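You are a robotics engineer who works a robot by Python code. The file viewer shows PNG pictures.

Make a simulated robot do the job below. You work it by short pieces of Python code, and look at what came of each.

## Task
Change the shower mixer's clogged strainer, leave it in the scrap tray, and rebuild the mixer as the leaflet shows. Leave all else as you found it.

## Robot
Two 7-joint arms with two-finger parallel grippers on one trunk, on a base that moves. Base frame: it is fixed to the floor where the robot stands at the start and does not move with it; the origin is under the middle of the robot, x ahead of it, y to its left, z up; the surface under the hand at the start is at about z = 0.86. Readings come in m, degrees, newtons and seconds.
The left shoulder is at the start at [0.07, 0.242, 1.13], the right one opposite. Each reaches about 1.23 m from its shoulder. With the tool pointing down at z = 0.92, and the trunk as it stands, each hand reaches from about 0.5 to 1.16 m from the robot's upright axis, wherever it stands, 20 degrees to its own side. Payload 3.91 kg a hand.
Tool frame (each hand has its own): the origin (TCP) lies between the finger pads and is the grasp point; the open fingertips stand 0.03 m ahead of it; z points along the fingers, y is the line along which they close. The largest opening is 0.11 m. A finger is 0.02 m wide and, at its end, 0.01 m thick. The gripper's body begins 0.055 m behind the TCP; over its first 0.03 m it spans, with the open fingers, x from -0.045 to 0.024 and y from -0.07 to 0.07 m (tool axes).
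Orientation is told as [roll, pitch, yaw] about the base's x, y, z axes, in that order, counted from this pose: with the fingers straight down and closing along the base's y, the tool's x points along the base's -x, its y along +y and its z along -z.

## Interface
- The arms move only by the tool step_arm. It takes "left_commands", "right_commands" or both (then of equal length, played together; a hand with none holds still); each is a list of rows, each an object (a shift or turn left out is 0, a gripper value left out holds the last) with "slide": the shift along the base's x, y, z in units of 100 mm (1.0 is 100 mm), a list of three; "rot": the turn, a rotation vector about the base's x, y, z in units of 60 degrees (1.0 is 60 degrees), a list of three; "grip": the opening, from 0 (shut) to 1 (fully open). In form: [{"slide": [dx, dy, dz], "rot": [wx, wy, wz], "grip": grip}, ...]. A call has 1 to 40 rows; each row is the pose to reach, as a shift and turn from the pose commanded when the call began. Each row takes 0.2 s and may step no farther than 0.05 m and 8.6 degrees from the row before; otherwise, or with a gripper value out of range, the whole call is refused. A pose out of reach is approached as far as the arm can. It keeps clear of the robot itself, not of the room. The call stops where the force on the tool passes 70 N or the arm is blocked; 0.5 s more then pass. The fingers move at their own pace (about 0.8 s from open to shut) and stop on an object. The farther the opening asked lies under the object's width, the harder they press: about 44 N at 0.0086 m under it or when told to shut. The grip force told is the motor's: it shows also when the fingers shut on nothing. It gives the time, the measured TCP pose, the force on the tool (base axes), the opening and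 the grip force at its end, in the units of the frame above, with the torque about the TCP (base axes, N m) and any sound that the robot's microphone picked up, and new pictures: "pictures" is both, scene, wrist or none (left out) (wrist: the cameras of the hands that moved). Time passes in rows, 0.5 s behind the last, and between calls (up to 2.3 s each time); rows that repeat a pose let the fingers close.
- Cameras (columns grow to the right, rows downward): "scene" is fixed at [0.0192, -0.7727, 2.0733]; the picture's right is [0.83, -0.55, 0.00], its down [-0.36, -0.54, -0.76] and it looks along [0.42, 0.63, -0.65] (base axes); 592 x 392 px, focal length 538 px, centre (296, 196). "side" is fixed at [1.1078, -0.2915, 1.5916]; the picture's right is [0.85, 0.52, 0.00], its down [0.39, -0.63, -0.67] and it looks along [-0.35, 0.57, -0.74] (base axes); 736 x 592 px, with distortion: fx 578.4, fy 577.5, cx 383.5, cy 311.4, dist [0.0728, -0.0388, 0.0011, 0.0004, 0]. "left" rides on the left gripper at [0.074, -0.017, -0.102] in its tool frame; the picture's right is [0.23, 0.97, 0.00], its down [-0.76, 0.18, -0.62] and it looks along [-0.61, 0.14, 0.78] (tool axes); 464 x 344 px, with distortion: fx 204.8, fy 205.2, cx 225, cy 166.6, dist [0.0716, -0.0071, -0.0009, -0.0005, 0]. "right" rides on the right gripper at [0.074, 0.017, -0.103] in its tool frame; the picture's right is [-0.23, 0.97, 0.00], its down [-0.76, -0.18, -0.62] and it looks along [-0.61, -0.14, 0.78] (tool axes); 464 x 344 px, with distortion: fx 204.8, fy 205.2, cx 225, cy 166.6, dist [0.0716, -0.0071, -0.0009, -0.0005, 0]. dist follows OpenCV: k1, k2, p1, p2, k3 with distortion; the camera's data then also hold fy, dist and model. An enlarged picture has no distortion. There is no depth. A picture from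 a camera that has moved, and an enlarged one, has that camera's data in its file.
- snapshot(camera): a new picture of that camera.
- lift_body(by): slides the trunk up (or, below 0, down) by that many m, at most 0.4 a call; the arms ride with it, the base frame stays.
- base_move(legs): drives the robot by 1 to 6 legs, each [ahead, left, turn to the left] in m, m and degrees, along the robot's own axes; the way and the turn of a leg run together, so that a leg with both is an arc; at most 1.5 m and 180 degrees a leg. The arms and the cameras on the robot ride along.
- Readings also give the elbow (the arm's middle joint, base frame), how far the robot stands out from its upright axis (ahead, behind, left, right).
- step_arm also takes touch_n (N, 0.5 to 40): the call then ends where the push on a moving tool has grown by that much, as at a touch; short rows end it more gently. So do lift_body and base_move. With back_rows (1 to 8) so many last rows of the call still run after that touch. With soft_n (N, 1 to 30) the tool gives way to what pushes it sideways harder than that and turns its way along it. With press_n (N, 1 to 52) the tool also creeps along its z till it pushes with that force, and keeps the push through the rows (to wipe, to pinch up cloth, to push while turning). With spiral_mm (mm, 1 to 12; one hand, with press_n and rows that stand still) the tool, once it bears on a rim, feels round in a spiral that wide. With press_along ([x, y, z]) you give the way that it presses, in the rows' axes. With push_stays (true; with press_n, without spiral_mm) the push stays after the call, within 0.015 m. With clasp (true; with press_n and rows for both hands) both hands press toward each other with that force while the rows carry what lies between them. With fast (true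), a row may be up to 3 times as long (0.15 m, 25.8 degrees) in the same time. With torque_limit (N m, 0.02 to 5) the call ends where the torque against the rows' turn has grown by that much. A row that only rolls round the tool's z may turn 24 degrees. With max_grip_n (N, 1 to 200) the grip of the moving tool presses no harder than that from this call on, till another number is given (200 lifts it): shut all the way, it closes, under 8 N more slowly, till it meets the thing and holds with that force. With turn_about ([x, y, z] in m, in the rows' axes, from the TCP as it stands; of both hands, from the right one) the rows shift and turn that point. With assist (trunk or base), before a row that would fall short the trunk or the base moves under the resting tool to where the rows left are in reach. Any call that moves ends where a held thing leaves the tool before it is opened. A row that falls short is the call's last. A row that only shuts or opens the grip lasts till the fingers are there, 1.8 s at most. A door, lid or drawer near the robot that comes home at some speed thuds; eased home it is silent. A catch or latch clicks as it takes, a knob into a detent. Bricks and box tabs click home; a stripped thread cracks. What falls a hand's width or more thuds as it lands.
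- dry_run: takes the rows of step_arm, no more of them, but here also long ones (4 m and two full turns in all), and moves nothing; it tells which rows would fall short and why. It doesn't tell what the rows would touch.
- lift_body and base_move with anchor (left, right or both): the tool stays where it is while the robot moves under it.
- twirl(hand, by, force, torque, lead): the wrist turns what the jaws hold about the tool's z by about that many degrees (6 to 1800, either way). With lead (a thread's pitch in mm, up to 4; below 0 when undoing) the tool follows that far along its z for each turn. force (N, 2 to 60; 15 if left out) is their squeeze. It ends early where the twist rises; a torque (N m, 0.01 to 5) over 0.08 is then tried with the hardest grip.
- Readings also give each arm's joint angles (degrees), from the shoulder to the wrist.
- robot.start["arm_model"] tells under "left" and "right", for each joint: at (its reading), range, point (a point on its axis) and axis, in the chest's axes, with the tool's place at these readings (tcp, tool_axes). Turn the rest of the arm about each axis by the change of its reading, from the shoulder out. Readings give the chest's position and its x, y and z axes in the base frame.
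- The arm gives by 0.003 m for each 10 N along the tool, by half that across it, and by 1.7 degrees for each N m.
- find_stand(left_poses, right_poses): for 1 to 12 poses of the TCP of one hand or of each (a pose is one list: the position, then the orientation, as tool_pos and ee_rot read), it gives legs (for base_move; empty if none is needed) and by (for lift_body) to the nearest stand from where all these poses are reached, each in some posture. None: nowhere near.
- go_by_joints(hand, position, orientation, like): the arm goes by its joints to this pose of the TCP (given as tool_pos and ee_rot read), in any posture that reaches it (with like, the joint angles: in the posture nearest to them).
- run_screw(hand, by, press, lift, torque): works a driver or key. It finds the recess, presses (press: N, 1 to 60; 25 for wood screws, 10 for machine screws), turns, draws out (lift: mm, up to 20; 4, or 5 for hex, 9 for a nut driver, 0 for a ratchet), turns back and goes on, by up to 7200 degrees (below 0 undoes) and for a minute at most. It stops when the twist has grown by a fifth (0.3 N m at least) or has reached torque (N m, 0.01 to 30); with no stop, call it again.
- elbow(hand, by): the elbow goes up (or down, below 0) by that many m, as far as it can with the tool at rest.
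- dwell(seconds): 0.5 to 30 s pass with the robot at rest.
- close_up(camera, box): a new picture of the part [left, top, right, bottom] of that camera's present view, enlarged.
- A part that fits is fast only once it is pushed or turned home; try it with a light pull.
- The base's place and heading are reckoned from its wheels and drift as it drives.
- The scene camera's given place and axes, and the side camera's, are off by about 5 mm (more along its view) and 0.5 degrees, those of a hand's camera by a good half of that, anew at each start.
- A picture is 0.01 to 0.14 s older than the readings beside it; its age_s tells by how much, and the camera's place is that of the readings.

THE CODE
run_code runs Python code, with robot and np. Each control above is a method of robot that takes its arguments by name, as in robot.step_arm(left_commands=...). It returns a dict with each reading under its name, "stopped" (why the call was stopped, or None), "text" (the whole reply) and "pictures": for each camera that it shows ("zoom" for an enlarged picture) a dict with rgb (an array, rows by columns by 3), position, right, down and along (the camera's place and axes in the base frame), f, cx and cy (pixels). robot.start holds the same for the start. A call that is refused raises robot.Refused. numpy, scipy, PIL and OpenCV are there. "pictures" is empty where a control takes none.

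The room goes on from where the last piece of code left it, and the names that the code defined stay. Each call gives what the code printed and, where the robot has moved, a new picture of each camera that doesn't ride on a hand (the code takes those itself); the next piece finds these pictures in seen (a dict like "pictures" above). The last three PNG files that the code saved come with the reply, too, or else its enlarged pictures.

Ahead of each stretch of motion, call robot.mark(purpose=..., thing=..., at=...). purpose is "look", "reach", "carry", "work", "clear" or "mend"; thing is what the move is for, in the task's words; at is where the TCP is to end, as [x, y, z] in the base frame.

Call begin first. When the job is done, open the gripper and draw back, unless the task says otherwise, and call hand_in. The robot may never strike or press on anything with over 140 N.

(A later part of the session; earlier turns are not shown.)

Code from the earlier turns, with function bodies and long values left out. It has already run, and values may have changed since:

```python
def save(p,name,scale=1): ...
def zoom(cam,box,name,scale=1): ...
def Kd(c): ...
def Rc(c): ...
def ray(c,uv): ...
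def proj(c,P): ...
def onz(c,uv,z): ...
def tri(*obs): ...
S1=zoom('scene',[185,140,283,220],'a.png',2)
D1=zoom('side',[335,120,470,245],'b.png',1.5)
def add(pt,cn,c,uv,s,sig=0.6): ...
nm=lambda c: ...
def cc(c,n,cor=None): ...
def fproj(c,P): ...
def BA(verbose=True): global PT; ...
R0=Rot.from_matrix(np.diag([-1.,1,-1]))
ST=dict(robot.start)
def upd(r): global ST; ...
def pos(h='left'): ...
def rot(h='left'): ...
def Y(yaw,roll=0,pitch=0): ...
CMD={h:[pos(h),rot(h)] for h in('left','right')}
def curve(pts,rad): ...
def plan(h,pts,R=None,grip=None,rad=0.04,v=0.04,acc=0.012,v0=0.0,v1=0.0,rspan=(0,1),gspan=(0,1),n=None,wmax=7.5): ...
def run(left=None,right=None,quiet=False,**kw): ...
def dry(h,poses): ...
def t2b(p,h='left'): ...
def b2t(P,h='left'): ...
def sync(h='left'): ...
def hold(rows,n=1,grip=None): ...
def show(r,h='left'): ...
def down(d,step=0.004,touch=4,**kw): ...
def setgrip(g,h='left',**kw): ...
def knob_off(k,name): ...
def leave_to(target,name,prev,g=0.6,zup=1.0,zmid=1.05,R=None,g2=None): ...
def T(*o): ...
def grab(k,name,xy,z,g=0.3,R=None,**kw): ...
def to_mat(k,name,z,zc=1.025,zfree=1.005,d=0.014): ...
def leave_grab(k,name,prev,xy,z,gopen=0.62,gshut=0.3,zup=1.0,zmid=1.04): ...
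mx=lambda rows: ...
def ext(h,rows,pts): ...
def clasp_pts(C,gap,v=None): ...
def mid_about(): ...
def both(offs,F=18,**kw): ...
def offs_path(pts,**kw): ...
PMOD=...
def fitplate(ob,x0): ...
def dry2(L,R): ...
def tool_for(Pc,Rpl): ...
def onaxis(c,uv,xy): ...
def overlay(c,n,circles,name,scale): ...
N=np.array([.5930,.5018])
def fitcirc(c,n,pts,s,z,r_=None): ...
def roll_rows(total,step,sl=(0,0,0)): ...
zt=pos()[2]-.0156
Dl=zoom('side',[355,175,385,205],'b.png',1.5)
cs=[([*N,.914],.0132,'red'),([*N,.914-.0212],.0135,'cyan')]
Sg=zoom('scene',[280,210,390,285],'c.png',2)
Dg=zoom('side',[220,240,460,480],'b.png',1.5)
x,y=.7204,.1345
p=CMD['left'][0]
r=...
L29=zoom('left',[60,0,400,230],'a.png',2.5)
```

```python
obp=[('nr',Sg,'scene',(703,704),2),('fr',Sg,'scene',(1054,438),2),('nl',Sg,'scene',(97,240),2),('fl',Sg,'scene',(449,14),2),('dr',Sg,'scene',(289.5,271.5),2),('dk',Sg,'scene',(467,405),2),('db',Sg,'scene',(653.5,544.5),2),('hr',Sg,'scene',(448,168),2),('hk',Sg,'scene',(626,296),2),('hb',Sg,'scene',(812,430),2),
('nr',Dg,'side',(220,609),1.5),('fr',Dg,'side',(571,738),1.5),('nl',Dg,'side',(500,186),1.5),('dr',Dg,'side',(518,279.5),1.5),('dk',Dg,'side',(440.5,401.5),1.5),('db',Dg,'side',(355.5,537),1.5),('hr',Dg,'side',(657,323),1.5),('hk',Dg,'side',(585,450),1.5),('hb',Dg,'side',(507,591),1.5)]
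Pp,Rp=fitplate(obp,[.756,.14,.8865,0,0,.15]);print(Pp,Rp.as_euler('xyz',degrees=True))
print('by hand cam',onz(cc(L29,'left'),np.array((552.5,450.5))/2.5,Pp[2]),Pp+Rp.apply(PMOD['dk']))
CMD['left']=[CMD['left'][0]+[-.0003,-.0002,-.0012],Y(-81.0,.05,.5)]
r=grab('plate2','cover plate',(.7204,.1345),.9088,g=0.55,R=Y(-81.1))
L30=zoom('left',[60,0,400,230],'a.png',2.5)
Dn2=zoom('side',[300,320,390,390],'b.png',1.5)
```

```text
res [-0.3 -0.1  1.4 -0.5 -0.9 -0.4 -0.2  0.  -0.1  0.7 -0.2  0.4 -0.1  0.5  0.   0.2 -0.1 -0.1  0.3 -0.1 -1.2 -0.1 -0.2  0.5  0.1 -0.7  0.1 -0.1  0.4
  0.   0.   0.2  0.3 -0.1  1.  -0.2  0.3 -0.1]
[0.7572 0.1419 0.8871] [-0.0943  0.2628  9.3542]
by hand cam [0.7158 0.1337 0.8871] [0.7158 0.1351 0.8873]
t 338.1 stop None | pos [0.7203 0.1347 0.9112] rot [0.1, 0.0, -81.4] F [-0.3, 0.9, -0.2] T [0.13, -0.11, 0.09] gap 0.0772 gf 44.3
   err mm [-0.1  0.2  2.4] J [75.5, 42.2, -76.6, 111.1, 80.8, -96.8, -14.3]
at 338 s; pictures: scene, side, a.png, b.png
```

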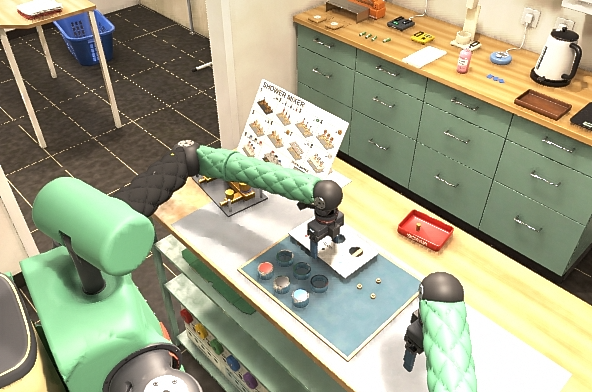

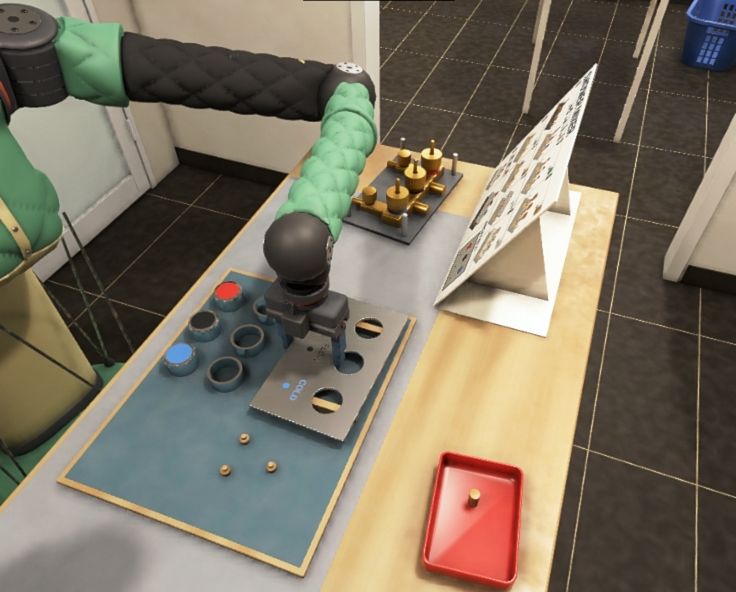

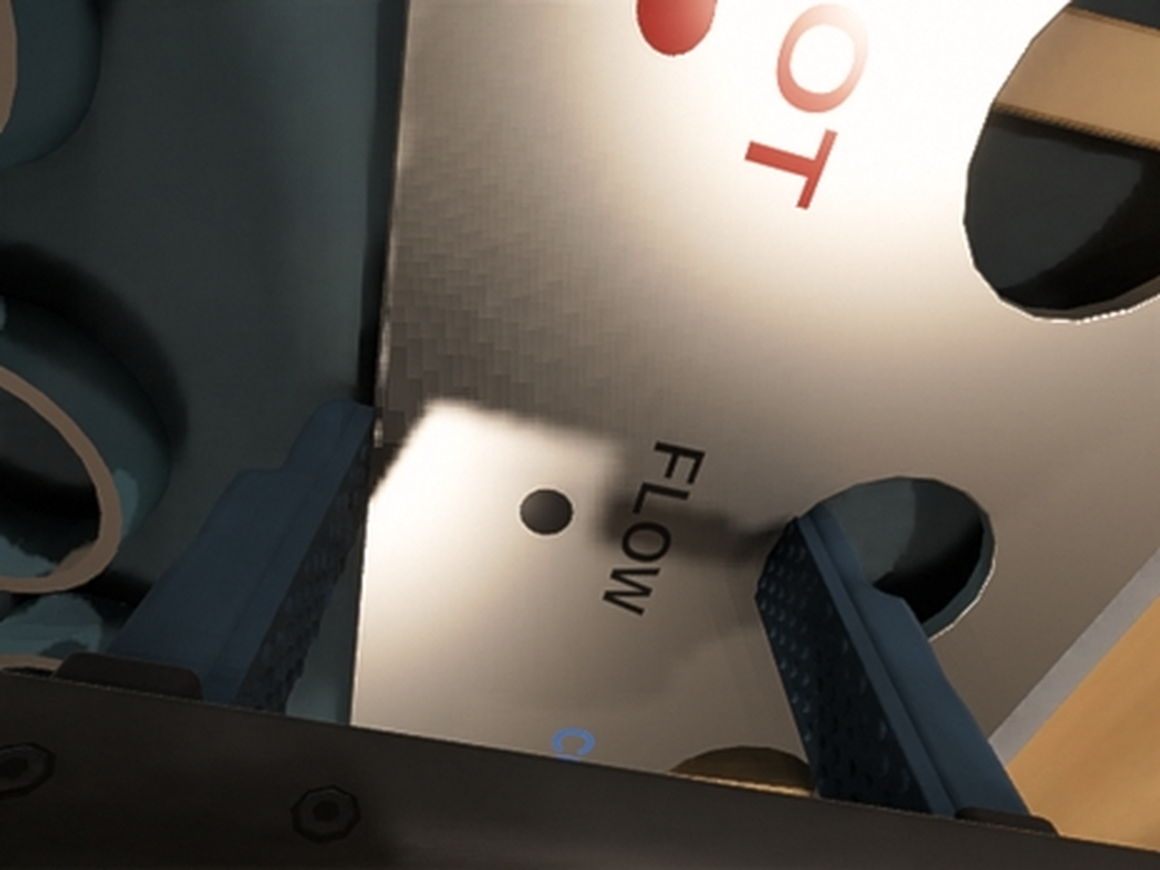

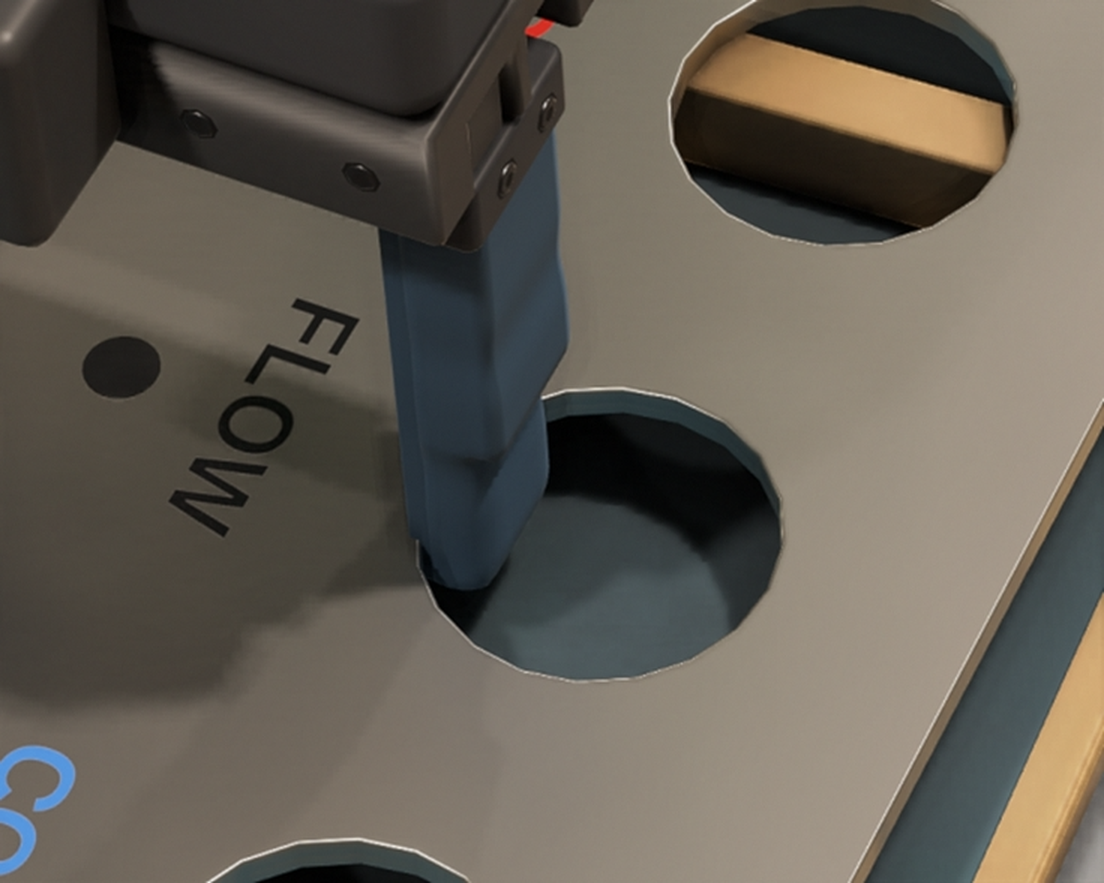

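```python
c=cc(L30,'left');o_,v_=ray(c,np.array((546,511))/2.5);o_=b2t(o_);v_=(rot()*R0).inv().apply(v_)
print('dot in hand',o_+v_*(0-o_[0])/v_[0])
p=CMD['left'][0]
robot.mark(purpose='carry',thing='cover plate, lift it off the rails',at=list(p+[0,0,.03]))
r=run(left=plan('left',[p+[0,0,.03]],v=.01,acc=.004))
L31=zoom('left',[60,0,400,230],'a.png',2.5)
Do=zoom('side',[220,240,460,480],'b.png',1.5)
So=zoom('scene',[280,205,390,280],'c.png',2)
```

```text
dot in hand [ 0.     -0.0062  0.0252]
t 339.6 stop None | pos [0.7206 0.1354 0.9403] rot [0.0, 0.0, -81.4] F [0.9, 0.1, -1.2] T [0.0, 0.04, 0.0] gap 0.0772 gf 44.3
   err mm [0.2 0.9 1.5] J [77.0, 42.1, -75.2, 111.3, 82.8, -98.8, -14.0]
at 340 s; pictures: scene, side, a.png, b.png, c.png
```

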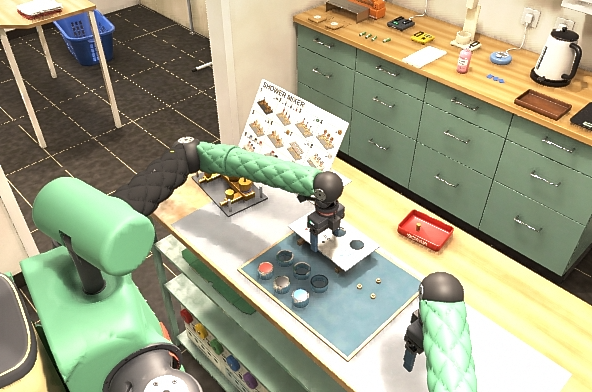

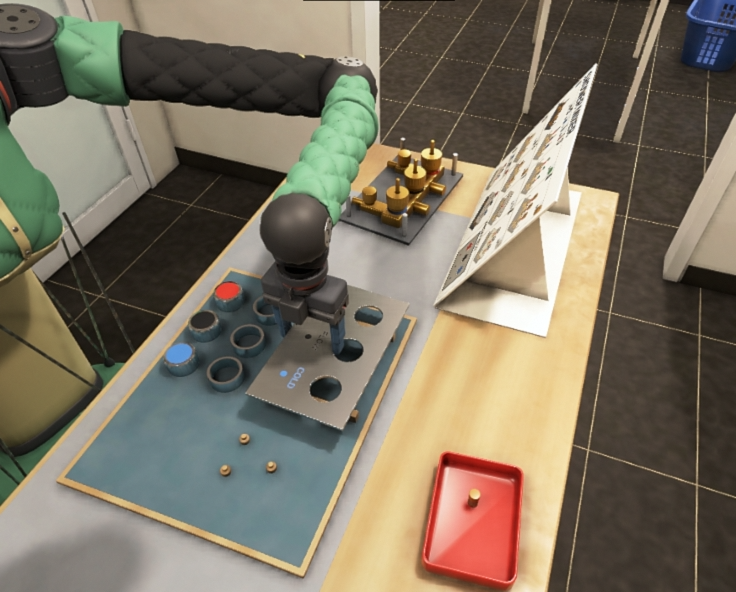

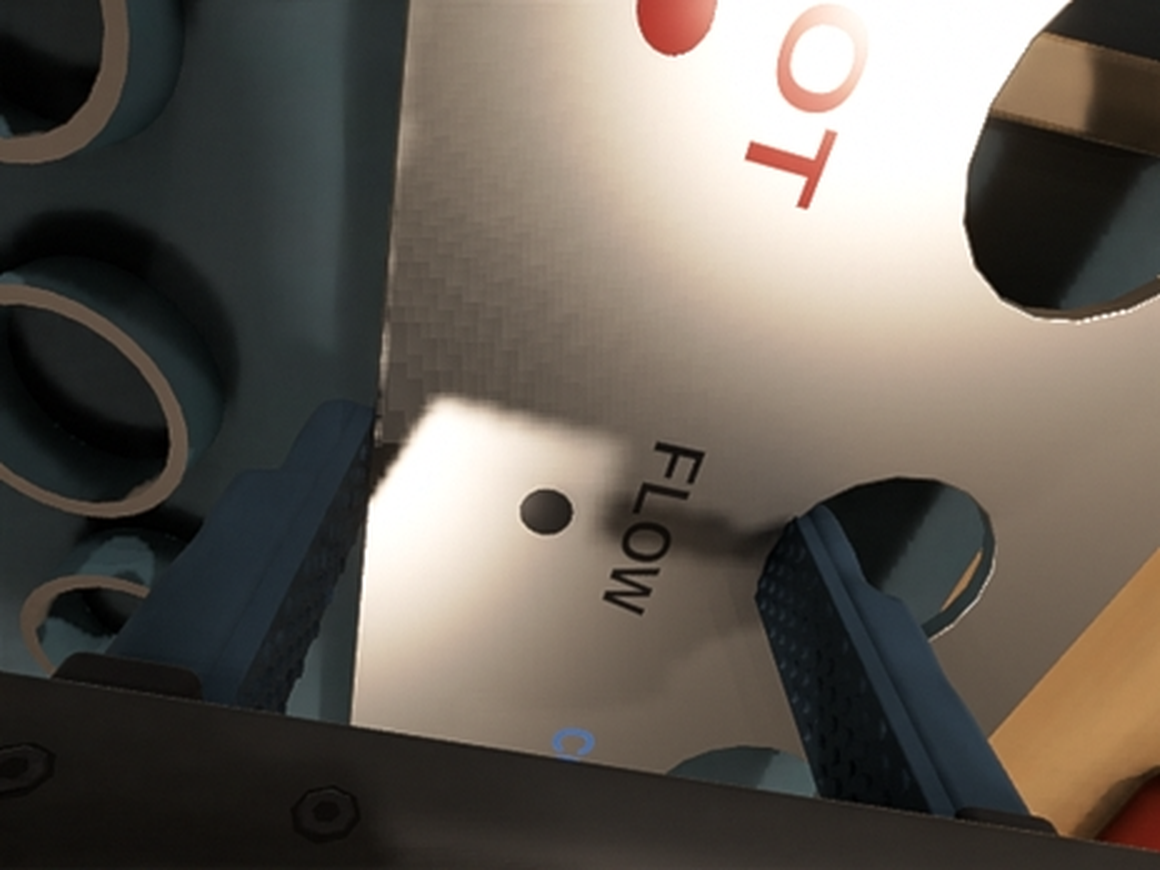

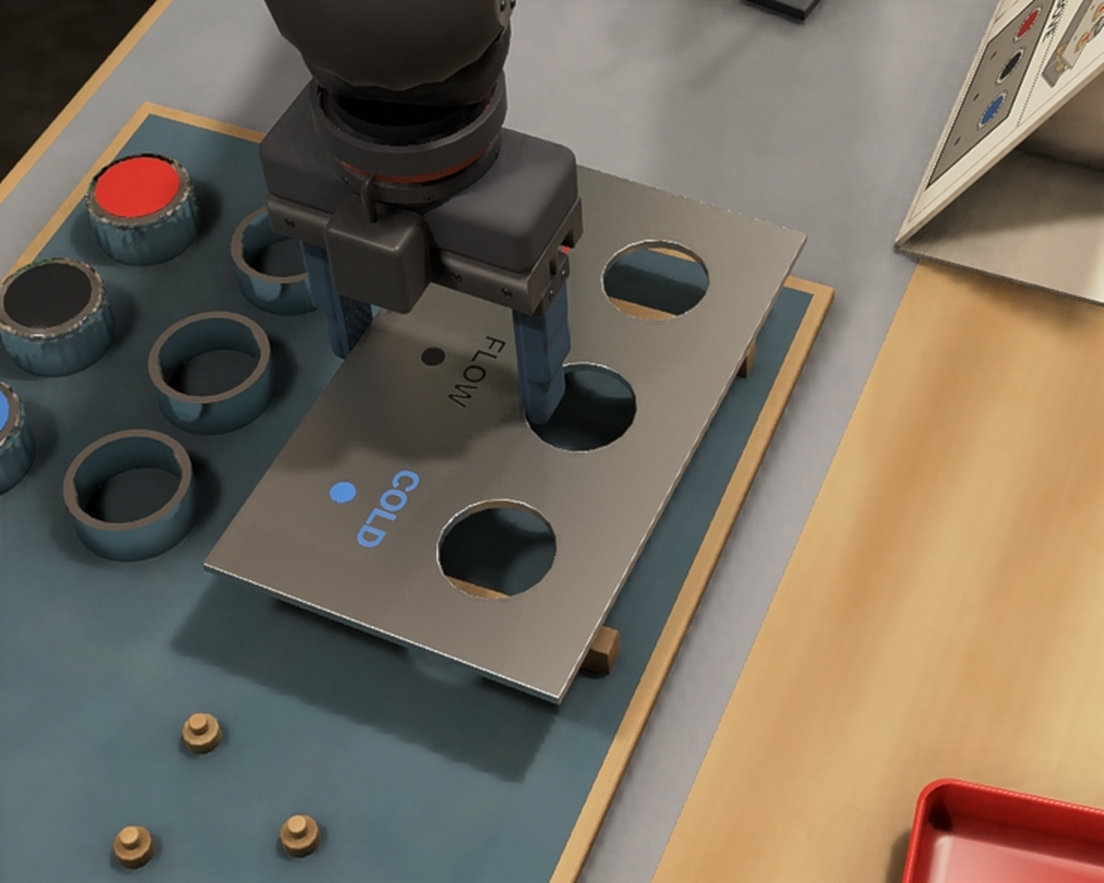

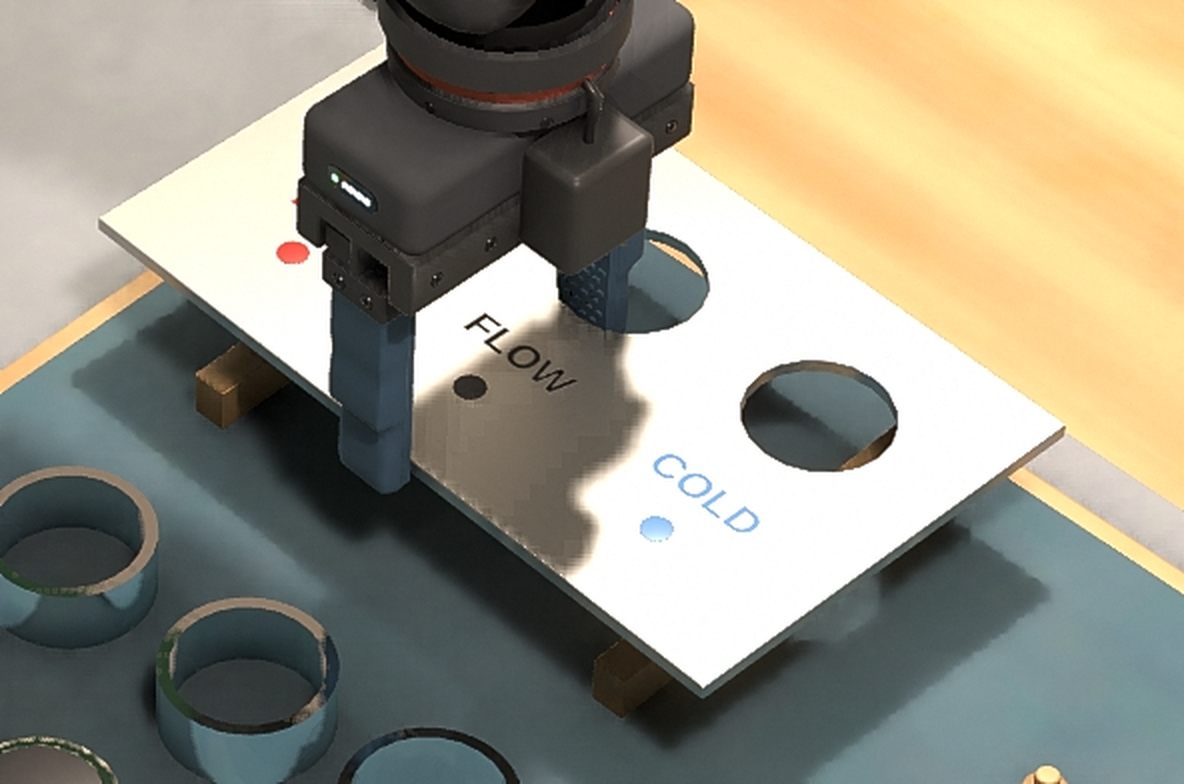

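```python
obp=[('nr',So,'scene',(704,688),2),('fr',So,'scene',(1063,427),2),('nl',So,'scene',(98,219),2),('dr',So,'scene',(292.5,252.5),2),('dk',So,'scene',(470,387),2),('db',So,'scene',(656,528.5),2),('hb',So,'scene',(819,415),2),
('nr',Do,'side',(204,565),1.5),('fr',Do,'side',(560,698),1.5),('fl',Do,'side',(807,234),1.5),('dk',Do,'side',(433,356),1.5),('db',Do,'side',(342.5,492),1.5),('hr',Do,'side',(655,280),1.5),('hb',Do,'side',(497,549),1.5)]
Pp,Rp=fitplate(obp,[.756,.14,.917,0,0,.15]);print(Pp,Rp.as_euler('xyz',degrees=True))
# in-hand against the commanded pose
Rt=CMD['left'][1]*R0;IN_p=Rt.inv().apply(Pp-CMD['left'][0]);IN_R=Rt.inv()*Rp;print(IN_p,b2t(Pp))
Rp0=Y(Rp.as_euler('xyz',degrees=True)[2]); IN_R=Rt.inv()*Rp0
PT_=np.array([.6259,.5785,.9425])
tp,tR=tool_for(PT_,Y(2.7));print(tp,tR.as_euler('xyz',degrees=True))
p=CMD['left'][0]
rows=plan('left',[[p[0],p[1],1.025],[tp[0],tp[1],1.03],tp],tR,v=.03,acc=.005,rad=[.05,.028],rspan=(.1,.7))
print(len(rows));print(np.round([p+np.array(q['slide'])/10 for q in rows[-8:]],4))
robot.mark(purpose='carry',thing='cover plate, onto the mixer',at=list(tp))
r=run(left=rows)
Dp=zoom('side',[330,115,470,240],'a.png',1.5)
Sp=zoom('scene',[185,140,283,215],'b.png',2)
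L32=zoom('left',[60,0,460,230],'c.png',2.5)
```

```text
res [-0.1  0.   1.7 -0.6 -1.1 -0.4 -0.5  0.6 -0.4  0.5  0.1  0.5  0.   0.5 -1.9 -0.9  0.5  0.9  0.7 -0.1  0.1  0.1  0.5  0.4  0.6 -0.7  0.7 -0.4]
[0.7568 0.1412 0.9164] [0.052  0.5218 8.7616]
[0.001  0.037  0.0224] [0.0003 0.0367 0.0239]
[0.589  0.5757 0.9649] [  0.       0.     -87.1616]
26
[[0.6071 0.5149 1.0293]
 [0.5989 0.5426 1.0296]
 [0.5916 0.5669 1.0247]
 [0.5891 0.5755 1.0057]
 [0.589  0.5757 0.9885]
 [0.589  0.5757 0.976 ]
 [0.589  0.5757 0.9682]
 [0.589  0.5757 0.9649]]
t 345.8 stop None | pos [0.5896 0.5756 0.9669] rot [0.1, 0.1, -87.0] F [-0.2, -0.9, -1.4] T [-0.03, 0.07, 0.01] gap 0.0772 gf 43.8
   err mm [ 0.5966 -0.0717  2.0426] J [69.7, 87.8, -68.2, 116.8, 89.8, -91.5, -58.2]
at 346 s; pictures: scene, side, a.png, b.png, c.png
```

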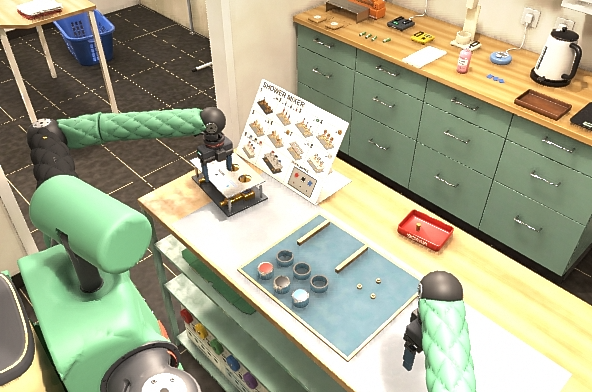

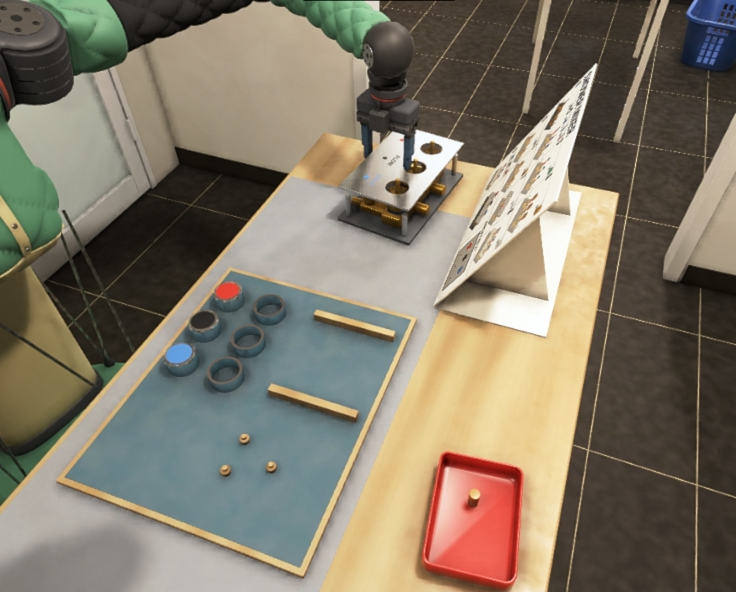

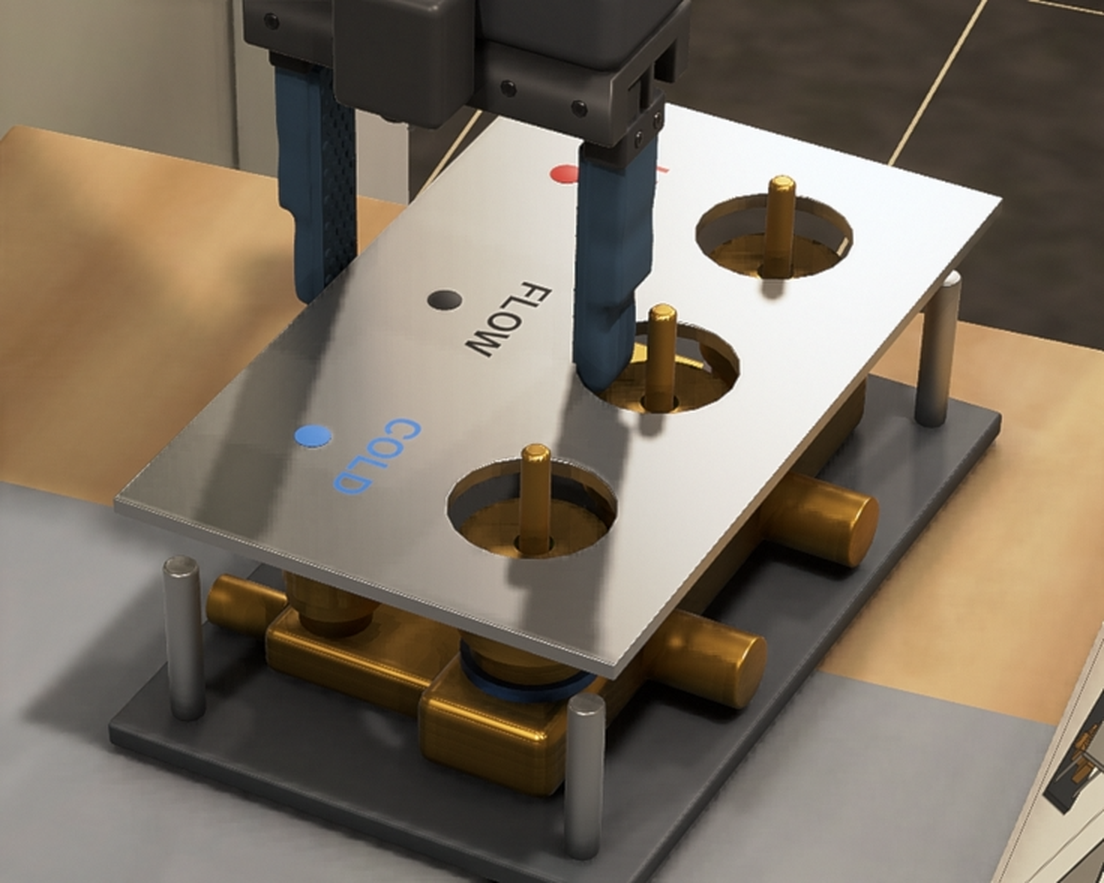

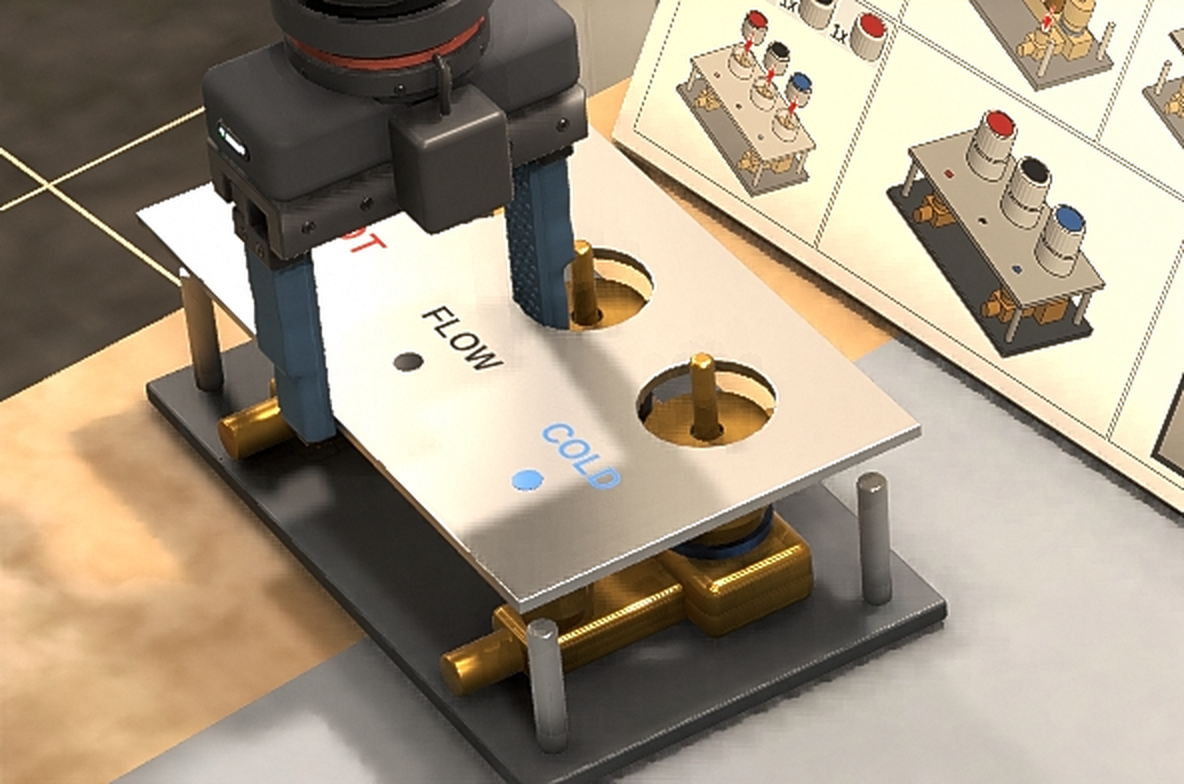

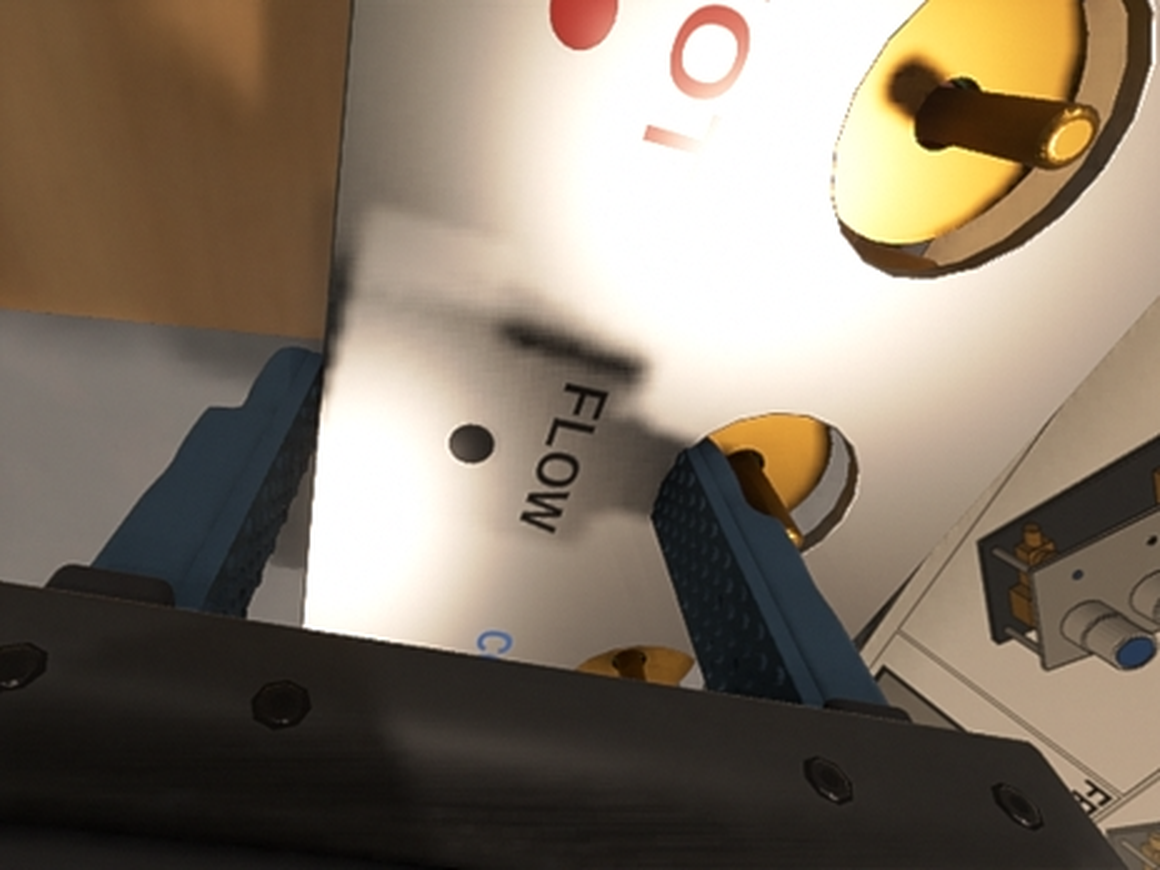

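```python
ref=[('nr',S1,'scene',(527,607),2),('fr',S1,'scene',(901,441),2),('nl',S1,'scene',(173,239),2),('dk',S1,'scene',(424,381),2),('db',S1,'scene',(534.5,492),2),
('nr',D1,'side',(104,521),1.5),('fr',D1,'side',(597,689),1.5),('fl',D1,'side',(981,220),1.5),('dk',D1,'side',(430.5,322.5),1.5),('db',D1,'side',(300.5,459),1.5)]
Pr,Rr=fitplate(ref,[.626,.578,.92,0,0,.05]);print('ref',Pr,Rr.as_euler('xyz',degrees=True))
obp=[('nr',Sp,'scene',(520,603),2),('fr',Sp,'scene',(920,427),2),('nl',Sp,'scene',(136,213),2),('dk',Sp,'scene',(407.5,361.5),2),('db',Sp,'scene',(527,480),2),
('nr',Dp,'side',(114,499),1.5),('fr',Dp,'side',(614,668),1.5),('fl',Dp,'side',(1002,198),1.5),('dk',Dp,'side',(444.5,299.5),1.5),('db',Dp,'side',(313,436),1.5)]
Pp,Rp=fitplate(obp,[.626,.578,.94,0,0,.05]);print('now',Pp,Rp.as_euler('xyz',degrees=True))
print('hole C',*T((Dp,'side',(531.5,508.5),1.5),(Sp,'scene',(706.5,402.5),2)),'stem C',*T((Dp,'side',(536,451),1.5),(Sp,'scene',(702,359),2)))
print('hole H',onz(cc(Dp,'side'),np.array((774.5,236))/1.5,(Pp+Rp.apply(PMOD['hr']))[2]),'stem H',onz(cc(Dp,'side'),np.array((782,182))/1.5,.9601))
```

```text
res [-0.4  0.4  0.5 -0.6 -1.3 -0.1  0.  -0.2  0.   0.1 -1.5 -0.3  1.   0.3  1.2  0.2 -0.2  0.3 -0.3  0.2]
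ref [0.626  0.5785 0.9238] [0.1819 0.1903 2.8168]
res [-0.8  0.4  0.8 -0.6 -0.9 -1.   0.   0.3 -0.1  0.4 -1.5 -0.6  1.5 -0.   0.8  0.2 -0.3  0.5 -0.3  0.6]
now [0.6255 0.5773 0.943 ] [0.2519 0.443  2.9839]
hole C [0.6544 0.5032 0.943 ] [0.2, 0.2] stem C [0.6545 0.5045 0.9602] [0.0, 0.0]
hole H [0.6469 0.6533 0.9432] stem H [0.6475 0.6544 0.9601]
at 346 s; pictures: none, as the robot has not moved
```

```python
robot.mark(purpose='carry',thing='cover plate, onto the mixer',at=[.59,.5768,.961])
rows=[{'slide':[.0035*f,.012*f,-z*10],'rot':[0,0,-.17/60*f]} for f,z in((.5,.001),(1,.0025),(1,.004),(1,.0052))]
r=run(left=rows,touch_n=3)
Dp=zoom('side',[330,115,470,240],'a.png',1.5)
Sp=zoom('scene',[185,140,283,215],'b.png',2)
Dq=zoom('side',[380,140,450,200],'c.png',1.5)
```

```text
t 346.9 stop None | pos [0.5893 0.5781 0.9623] rot [-0.1, -0.2, -87.2] F [-0.3, -0.5, -1.5] T [-0.03, 0.05, 0.03] gap 0.0772 gf 43.9
   err mm [-0.0534  1.2283  2.6426] J [69.3, 88.0, -68.4, 116.5, 89.8, -90.8, -58.9]
at 347 s; pictures: scene, side, a.png, b.png, c.png
```

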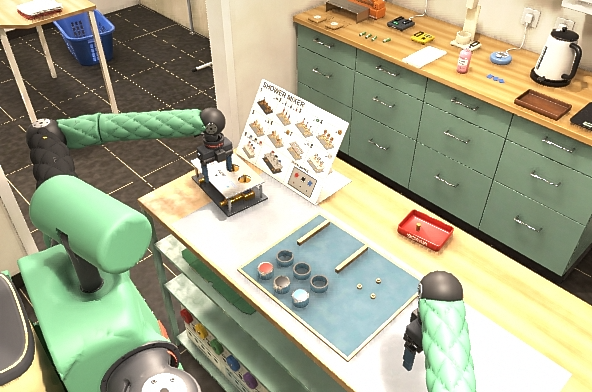

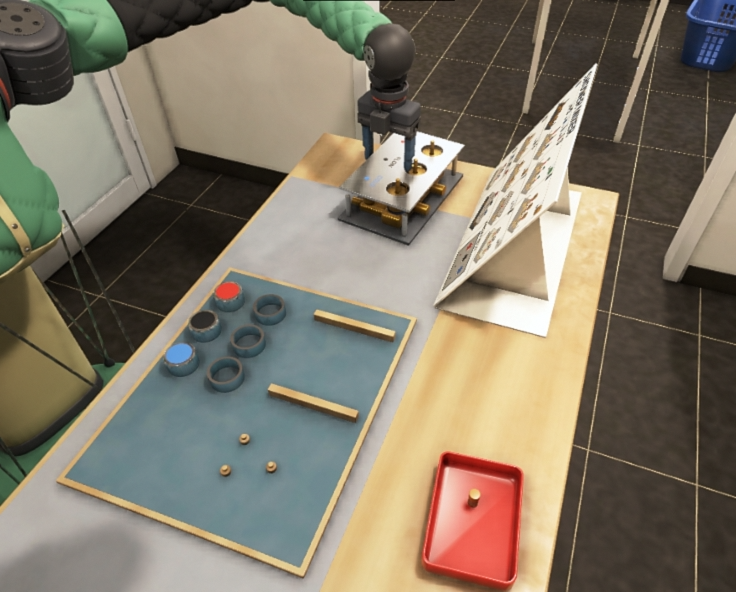

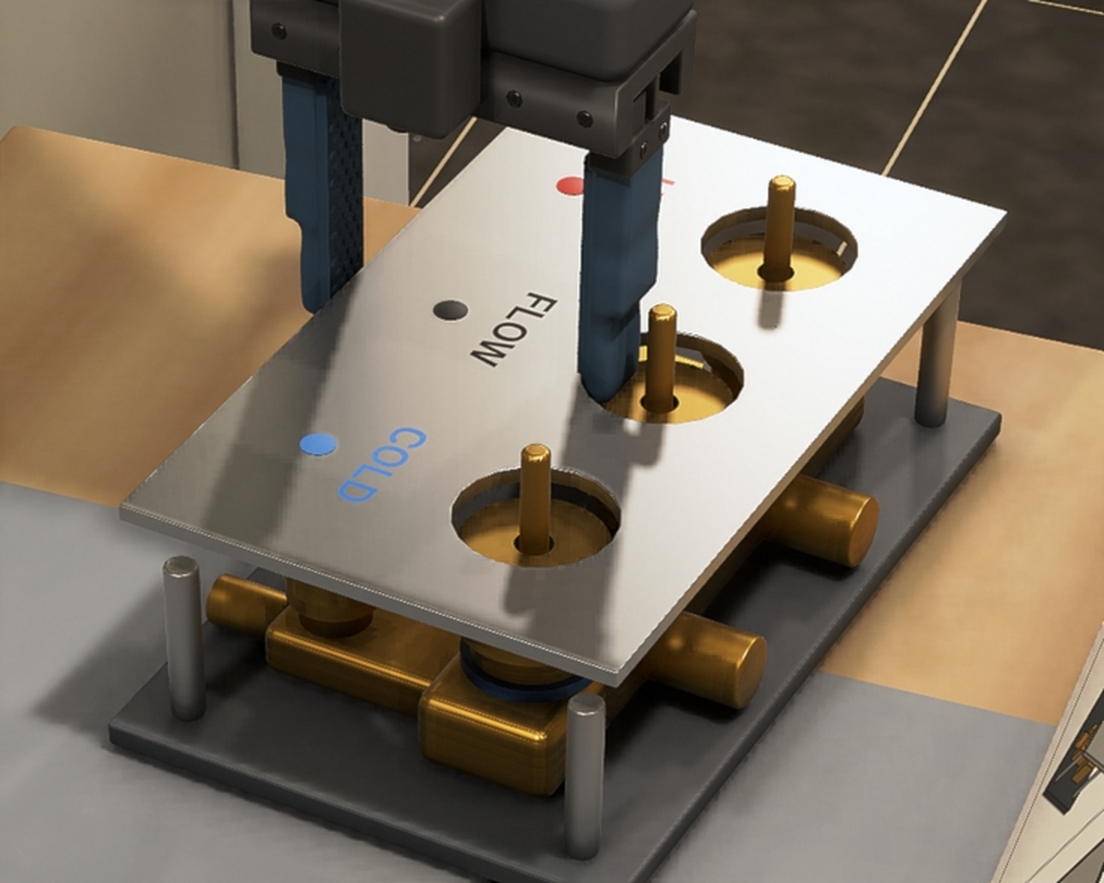

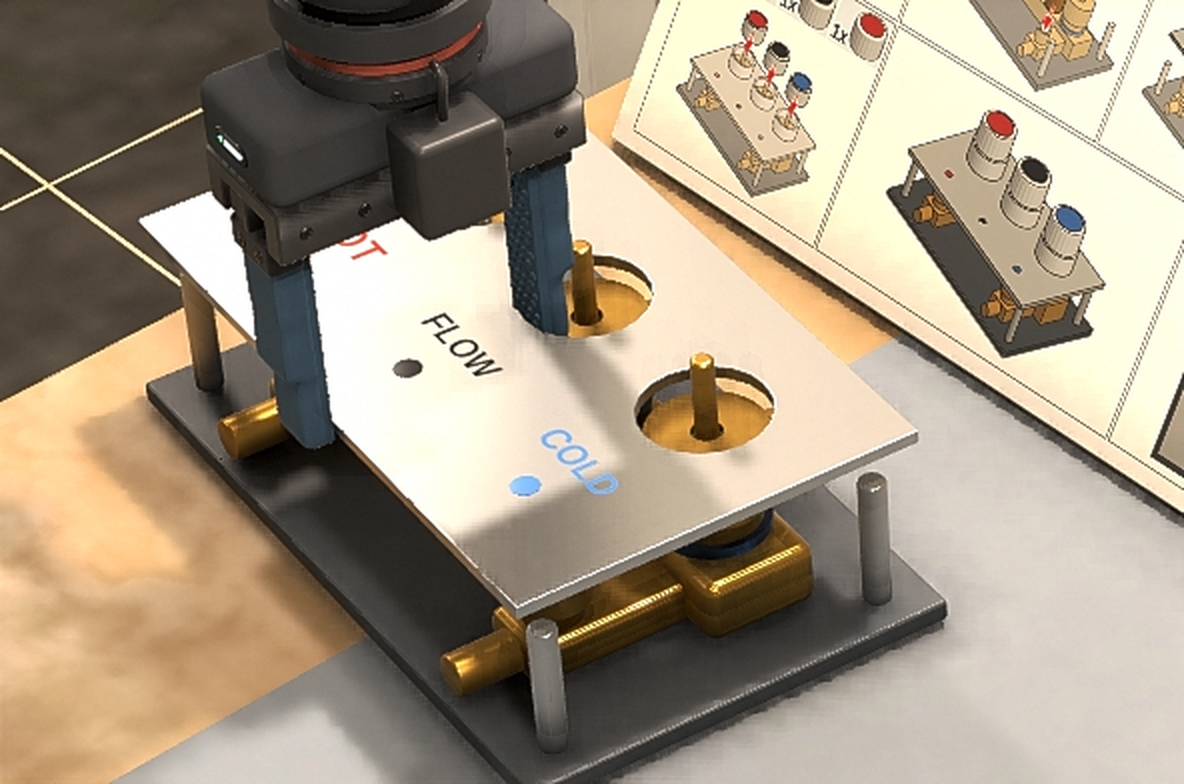

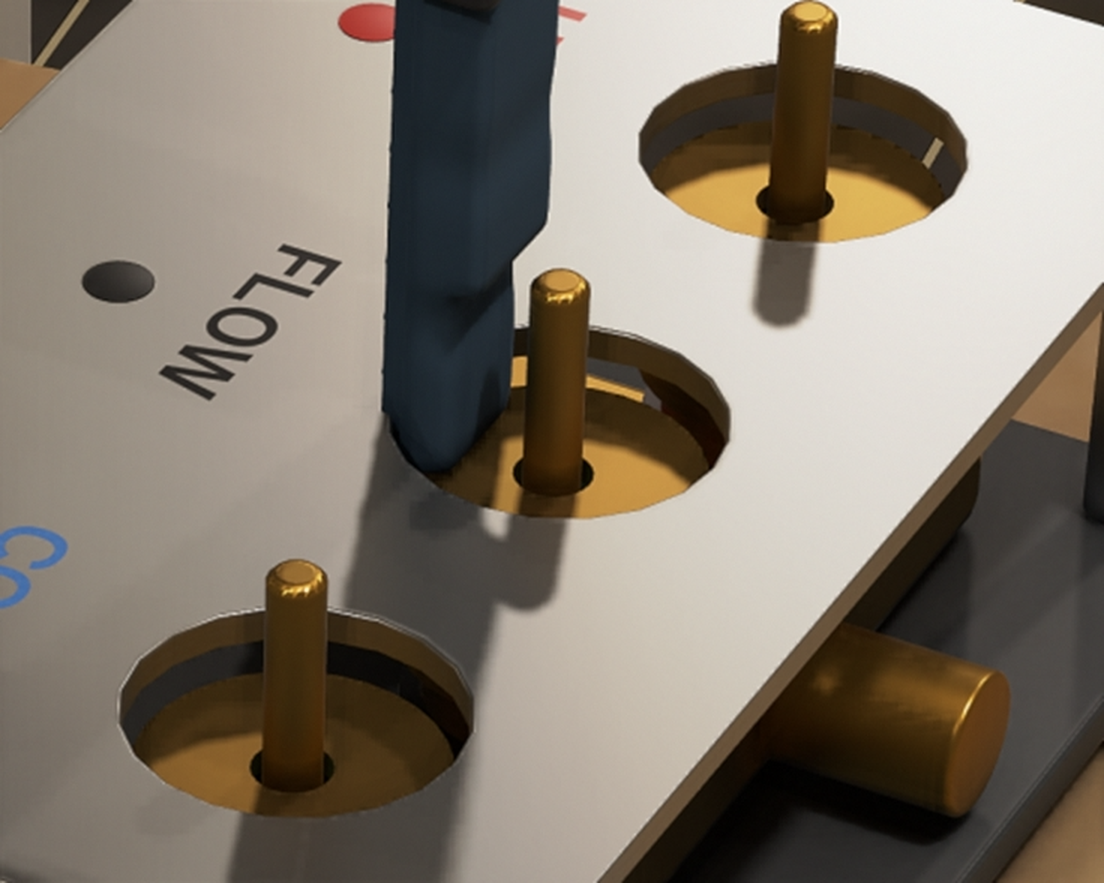

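```python
obp=[('nr',Sp,'scene',(517,608),2),('fr',Sp,'scene',(917,434),2),('nl',Sp,'scene',(139,217),2),('dk',Sp,'scene',(407,367.5),2),('db',Sp,'scene',(525.5,485.5),2),
('nr',Dp,'side',(120,506),1.5),('fr',Dp,'side',(618,676),1.5),('fl',Dp,'side',(1007,211),1.5),('dk',Dp,'side',(450,310),1.5),('db',Dp,'side',(318,444),1.5)]
Pp,Rp=fitplate(obp,[.626,.578,.94,0,0,.05]);print('now',Pp,Rp.as_euler('xyz',degrees=True),'ref',Pr)
for k,s in(('hb',(.6545,.5045)),('hr',(.6474,.6547))): print(k,(Pp+Rp.apply(PMOD[k]))[:2]*1000-np.array(s)*1000)
print('hole C',*T((Dq,'side',(296,712),1.5),(Sp,'scene',(704.5,409.5),2)))
print('hole H',onz(cc(Dq,'side'),np.array((803.5,152))/1.5,(Pp+Rp.apply(PMOD['hr']))[2]),'nut H',onz(cc(Dq,'side'),np.array((795,203))/1.5,.9303),'nut C',onz(cc(Dq,'side'),np.array((292,768))/1.5,.9303))
```

```text
res [-0.7  0.3  1.2 -0.9 -1.4 -0.1  0.1  0.2 -0.2  0.3 -1.6 -0.7  0.7  0.4  0.8  0.   0.2 -0.1  0.2  0.8]
now [0.6261 0.5794 0.9388] [0.0584 0.4833 2.6876] ref [0.626  0.5785 0.9238]
hb [0.0998 1.121 ]
hr [0.1674 0.756 ]
hole C [0.6544 0.5053 0.9389] [0.1, 0.1]
hole H [0.6479 0.6549 0.9387] nut H [0.6471 0.6551 0.9303] nut C [0.6542 0.505  0.9303]
at 347 s; pictures: none, as the robot has not moved
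```

```python
rows=[{'slide':[-.002,-.005,-z*10]} for z in(.001,.0022)]
r=run(left=rows,touch_n=3)
robot.mark(purpose='clear',thing='cover plate, let it settle on the posts',at=list(pos()))
r=setgrip(0.755)
Dp=zoom('side',[330,115,470,240],'a.png',1.5)
Sp=zoom('scene',[185,140,283,215],'b.png',2)
```

```text
t 347.8 stop stopped in row 2 (left hand): the force on the tool changed by as much as was asked; the commanded pose now lies on the row's line, as far along as the tool got | pos [0.5883 0.5768 0.962 ] rot [-0.1, -0.1, -87.1] F [0.2, 1.5, 1.1] T [0.05, 0.01, 0.03] gap 0.0772 gf 43.9
   > stopped in row 2 (left hand): the force on the tool changed by as much as was asked; the commanded pose now lies on the row's line, as far along as the tool got
   err mm [0. 0. 0.] J [69.3, 87.9, -68.3, 116.6, 89.7, -90.8, -58.7]
t 348.3 stop None | pos [0.59   0.5754 0.9609] rot [-0.1, -0.2, -87.1] F [0.0, -0.6, 0.8] T [0.0, -0.03, 0.03] gap 0.083 gf 0.0
   err mm [ 1.7 -1.4 -1.1] J [69.3, 87.9, -68.3, 116.6, 89.7, -90.9, -58.6]
at 348 s; pictures: scene, side, a.png, b.png
```

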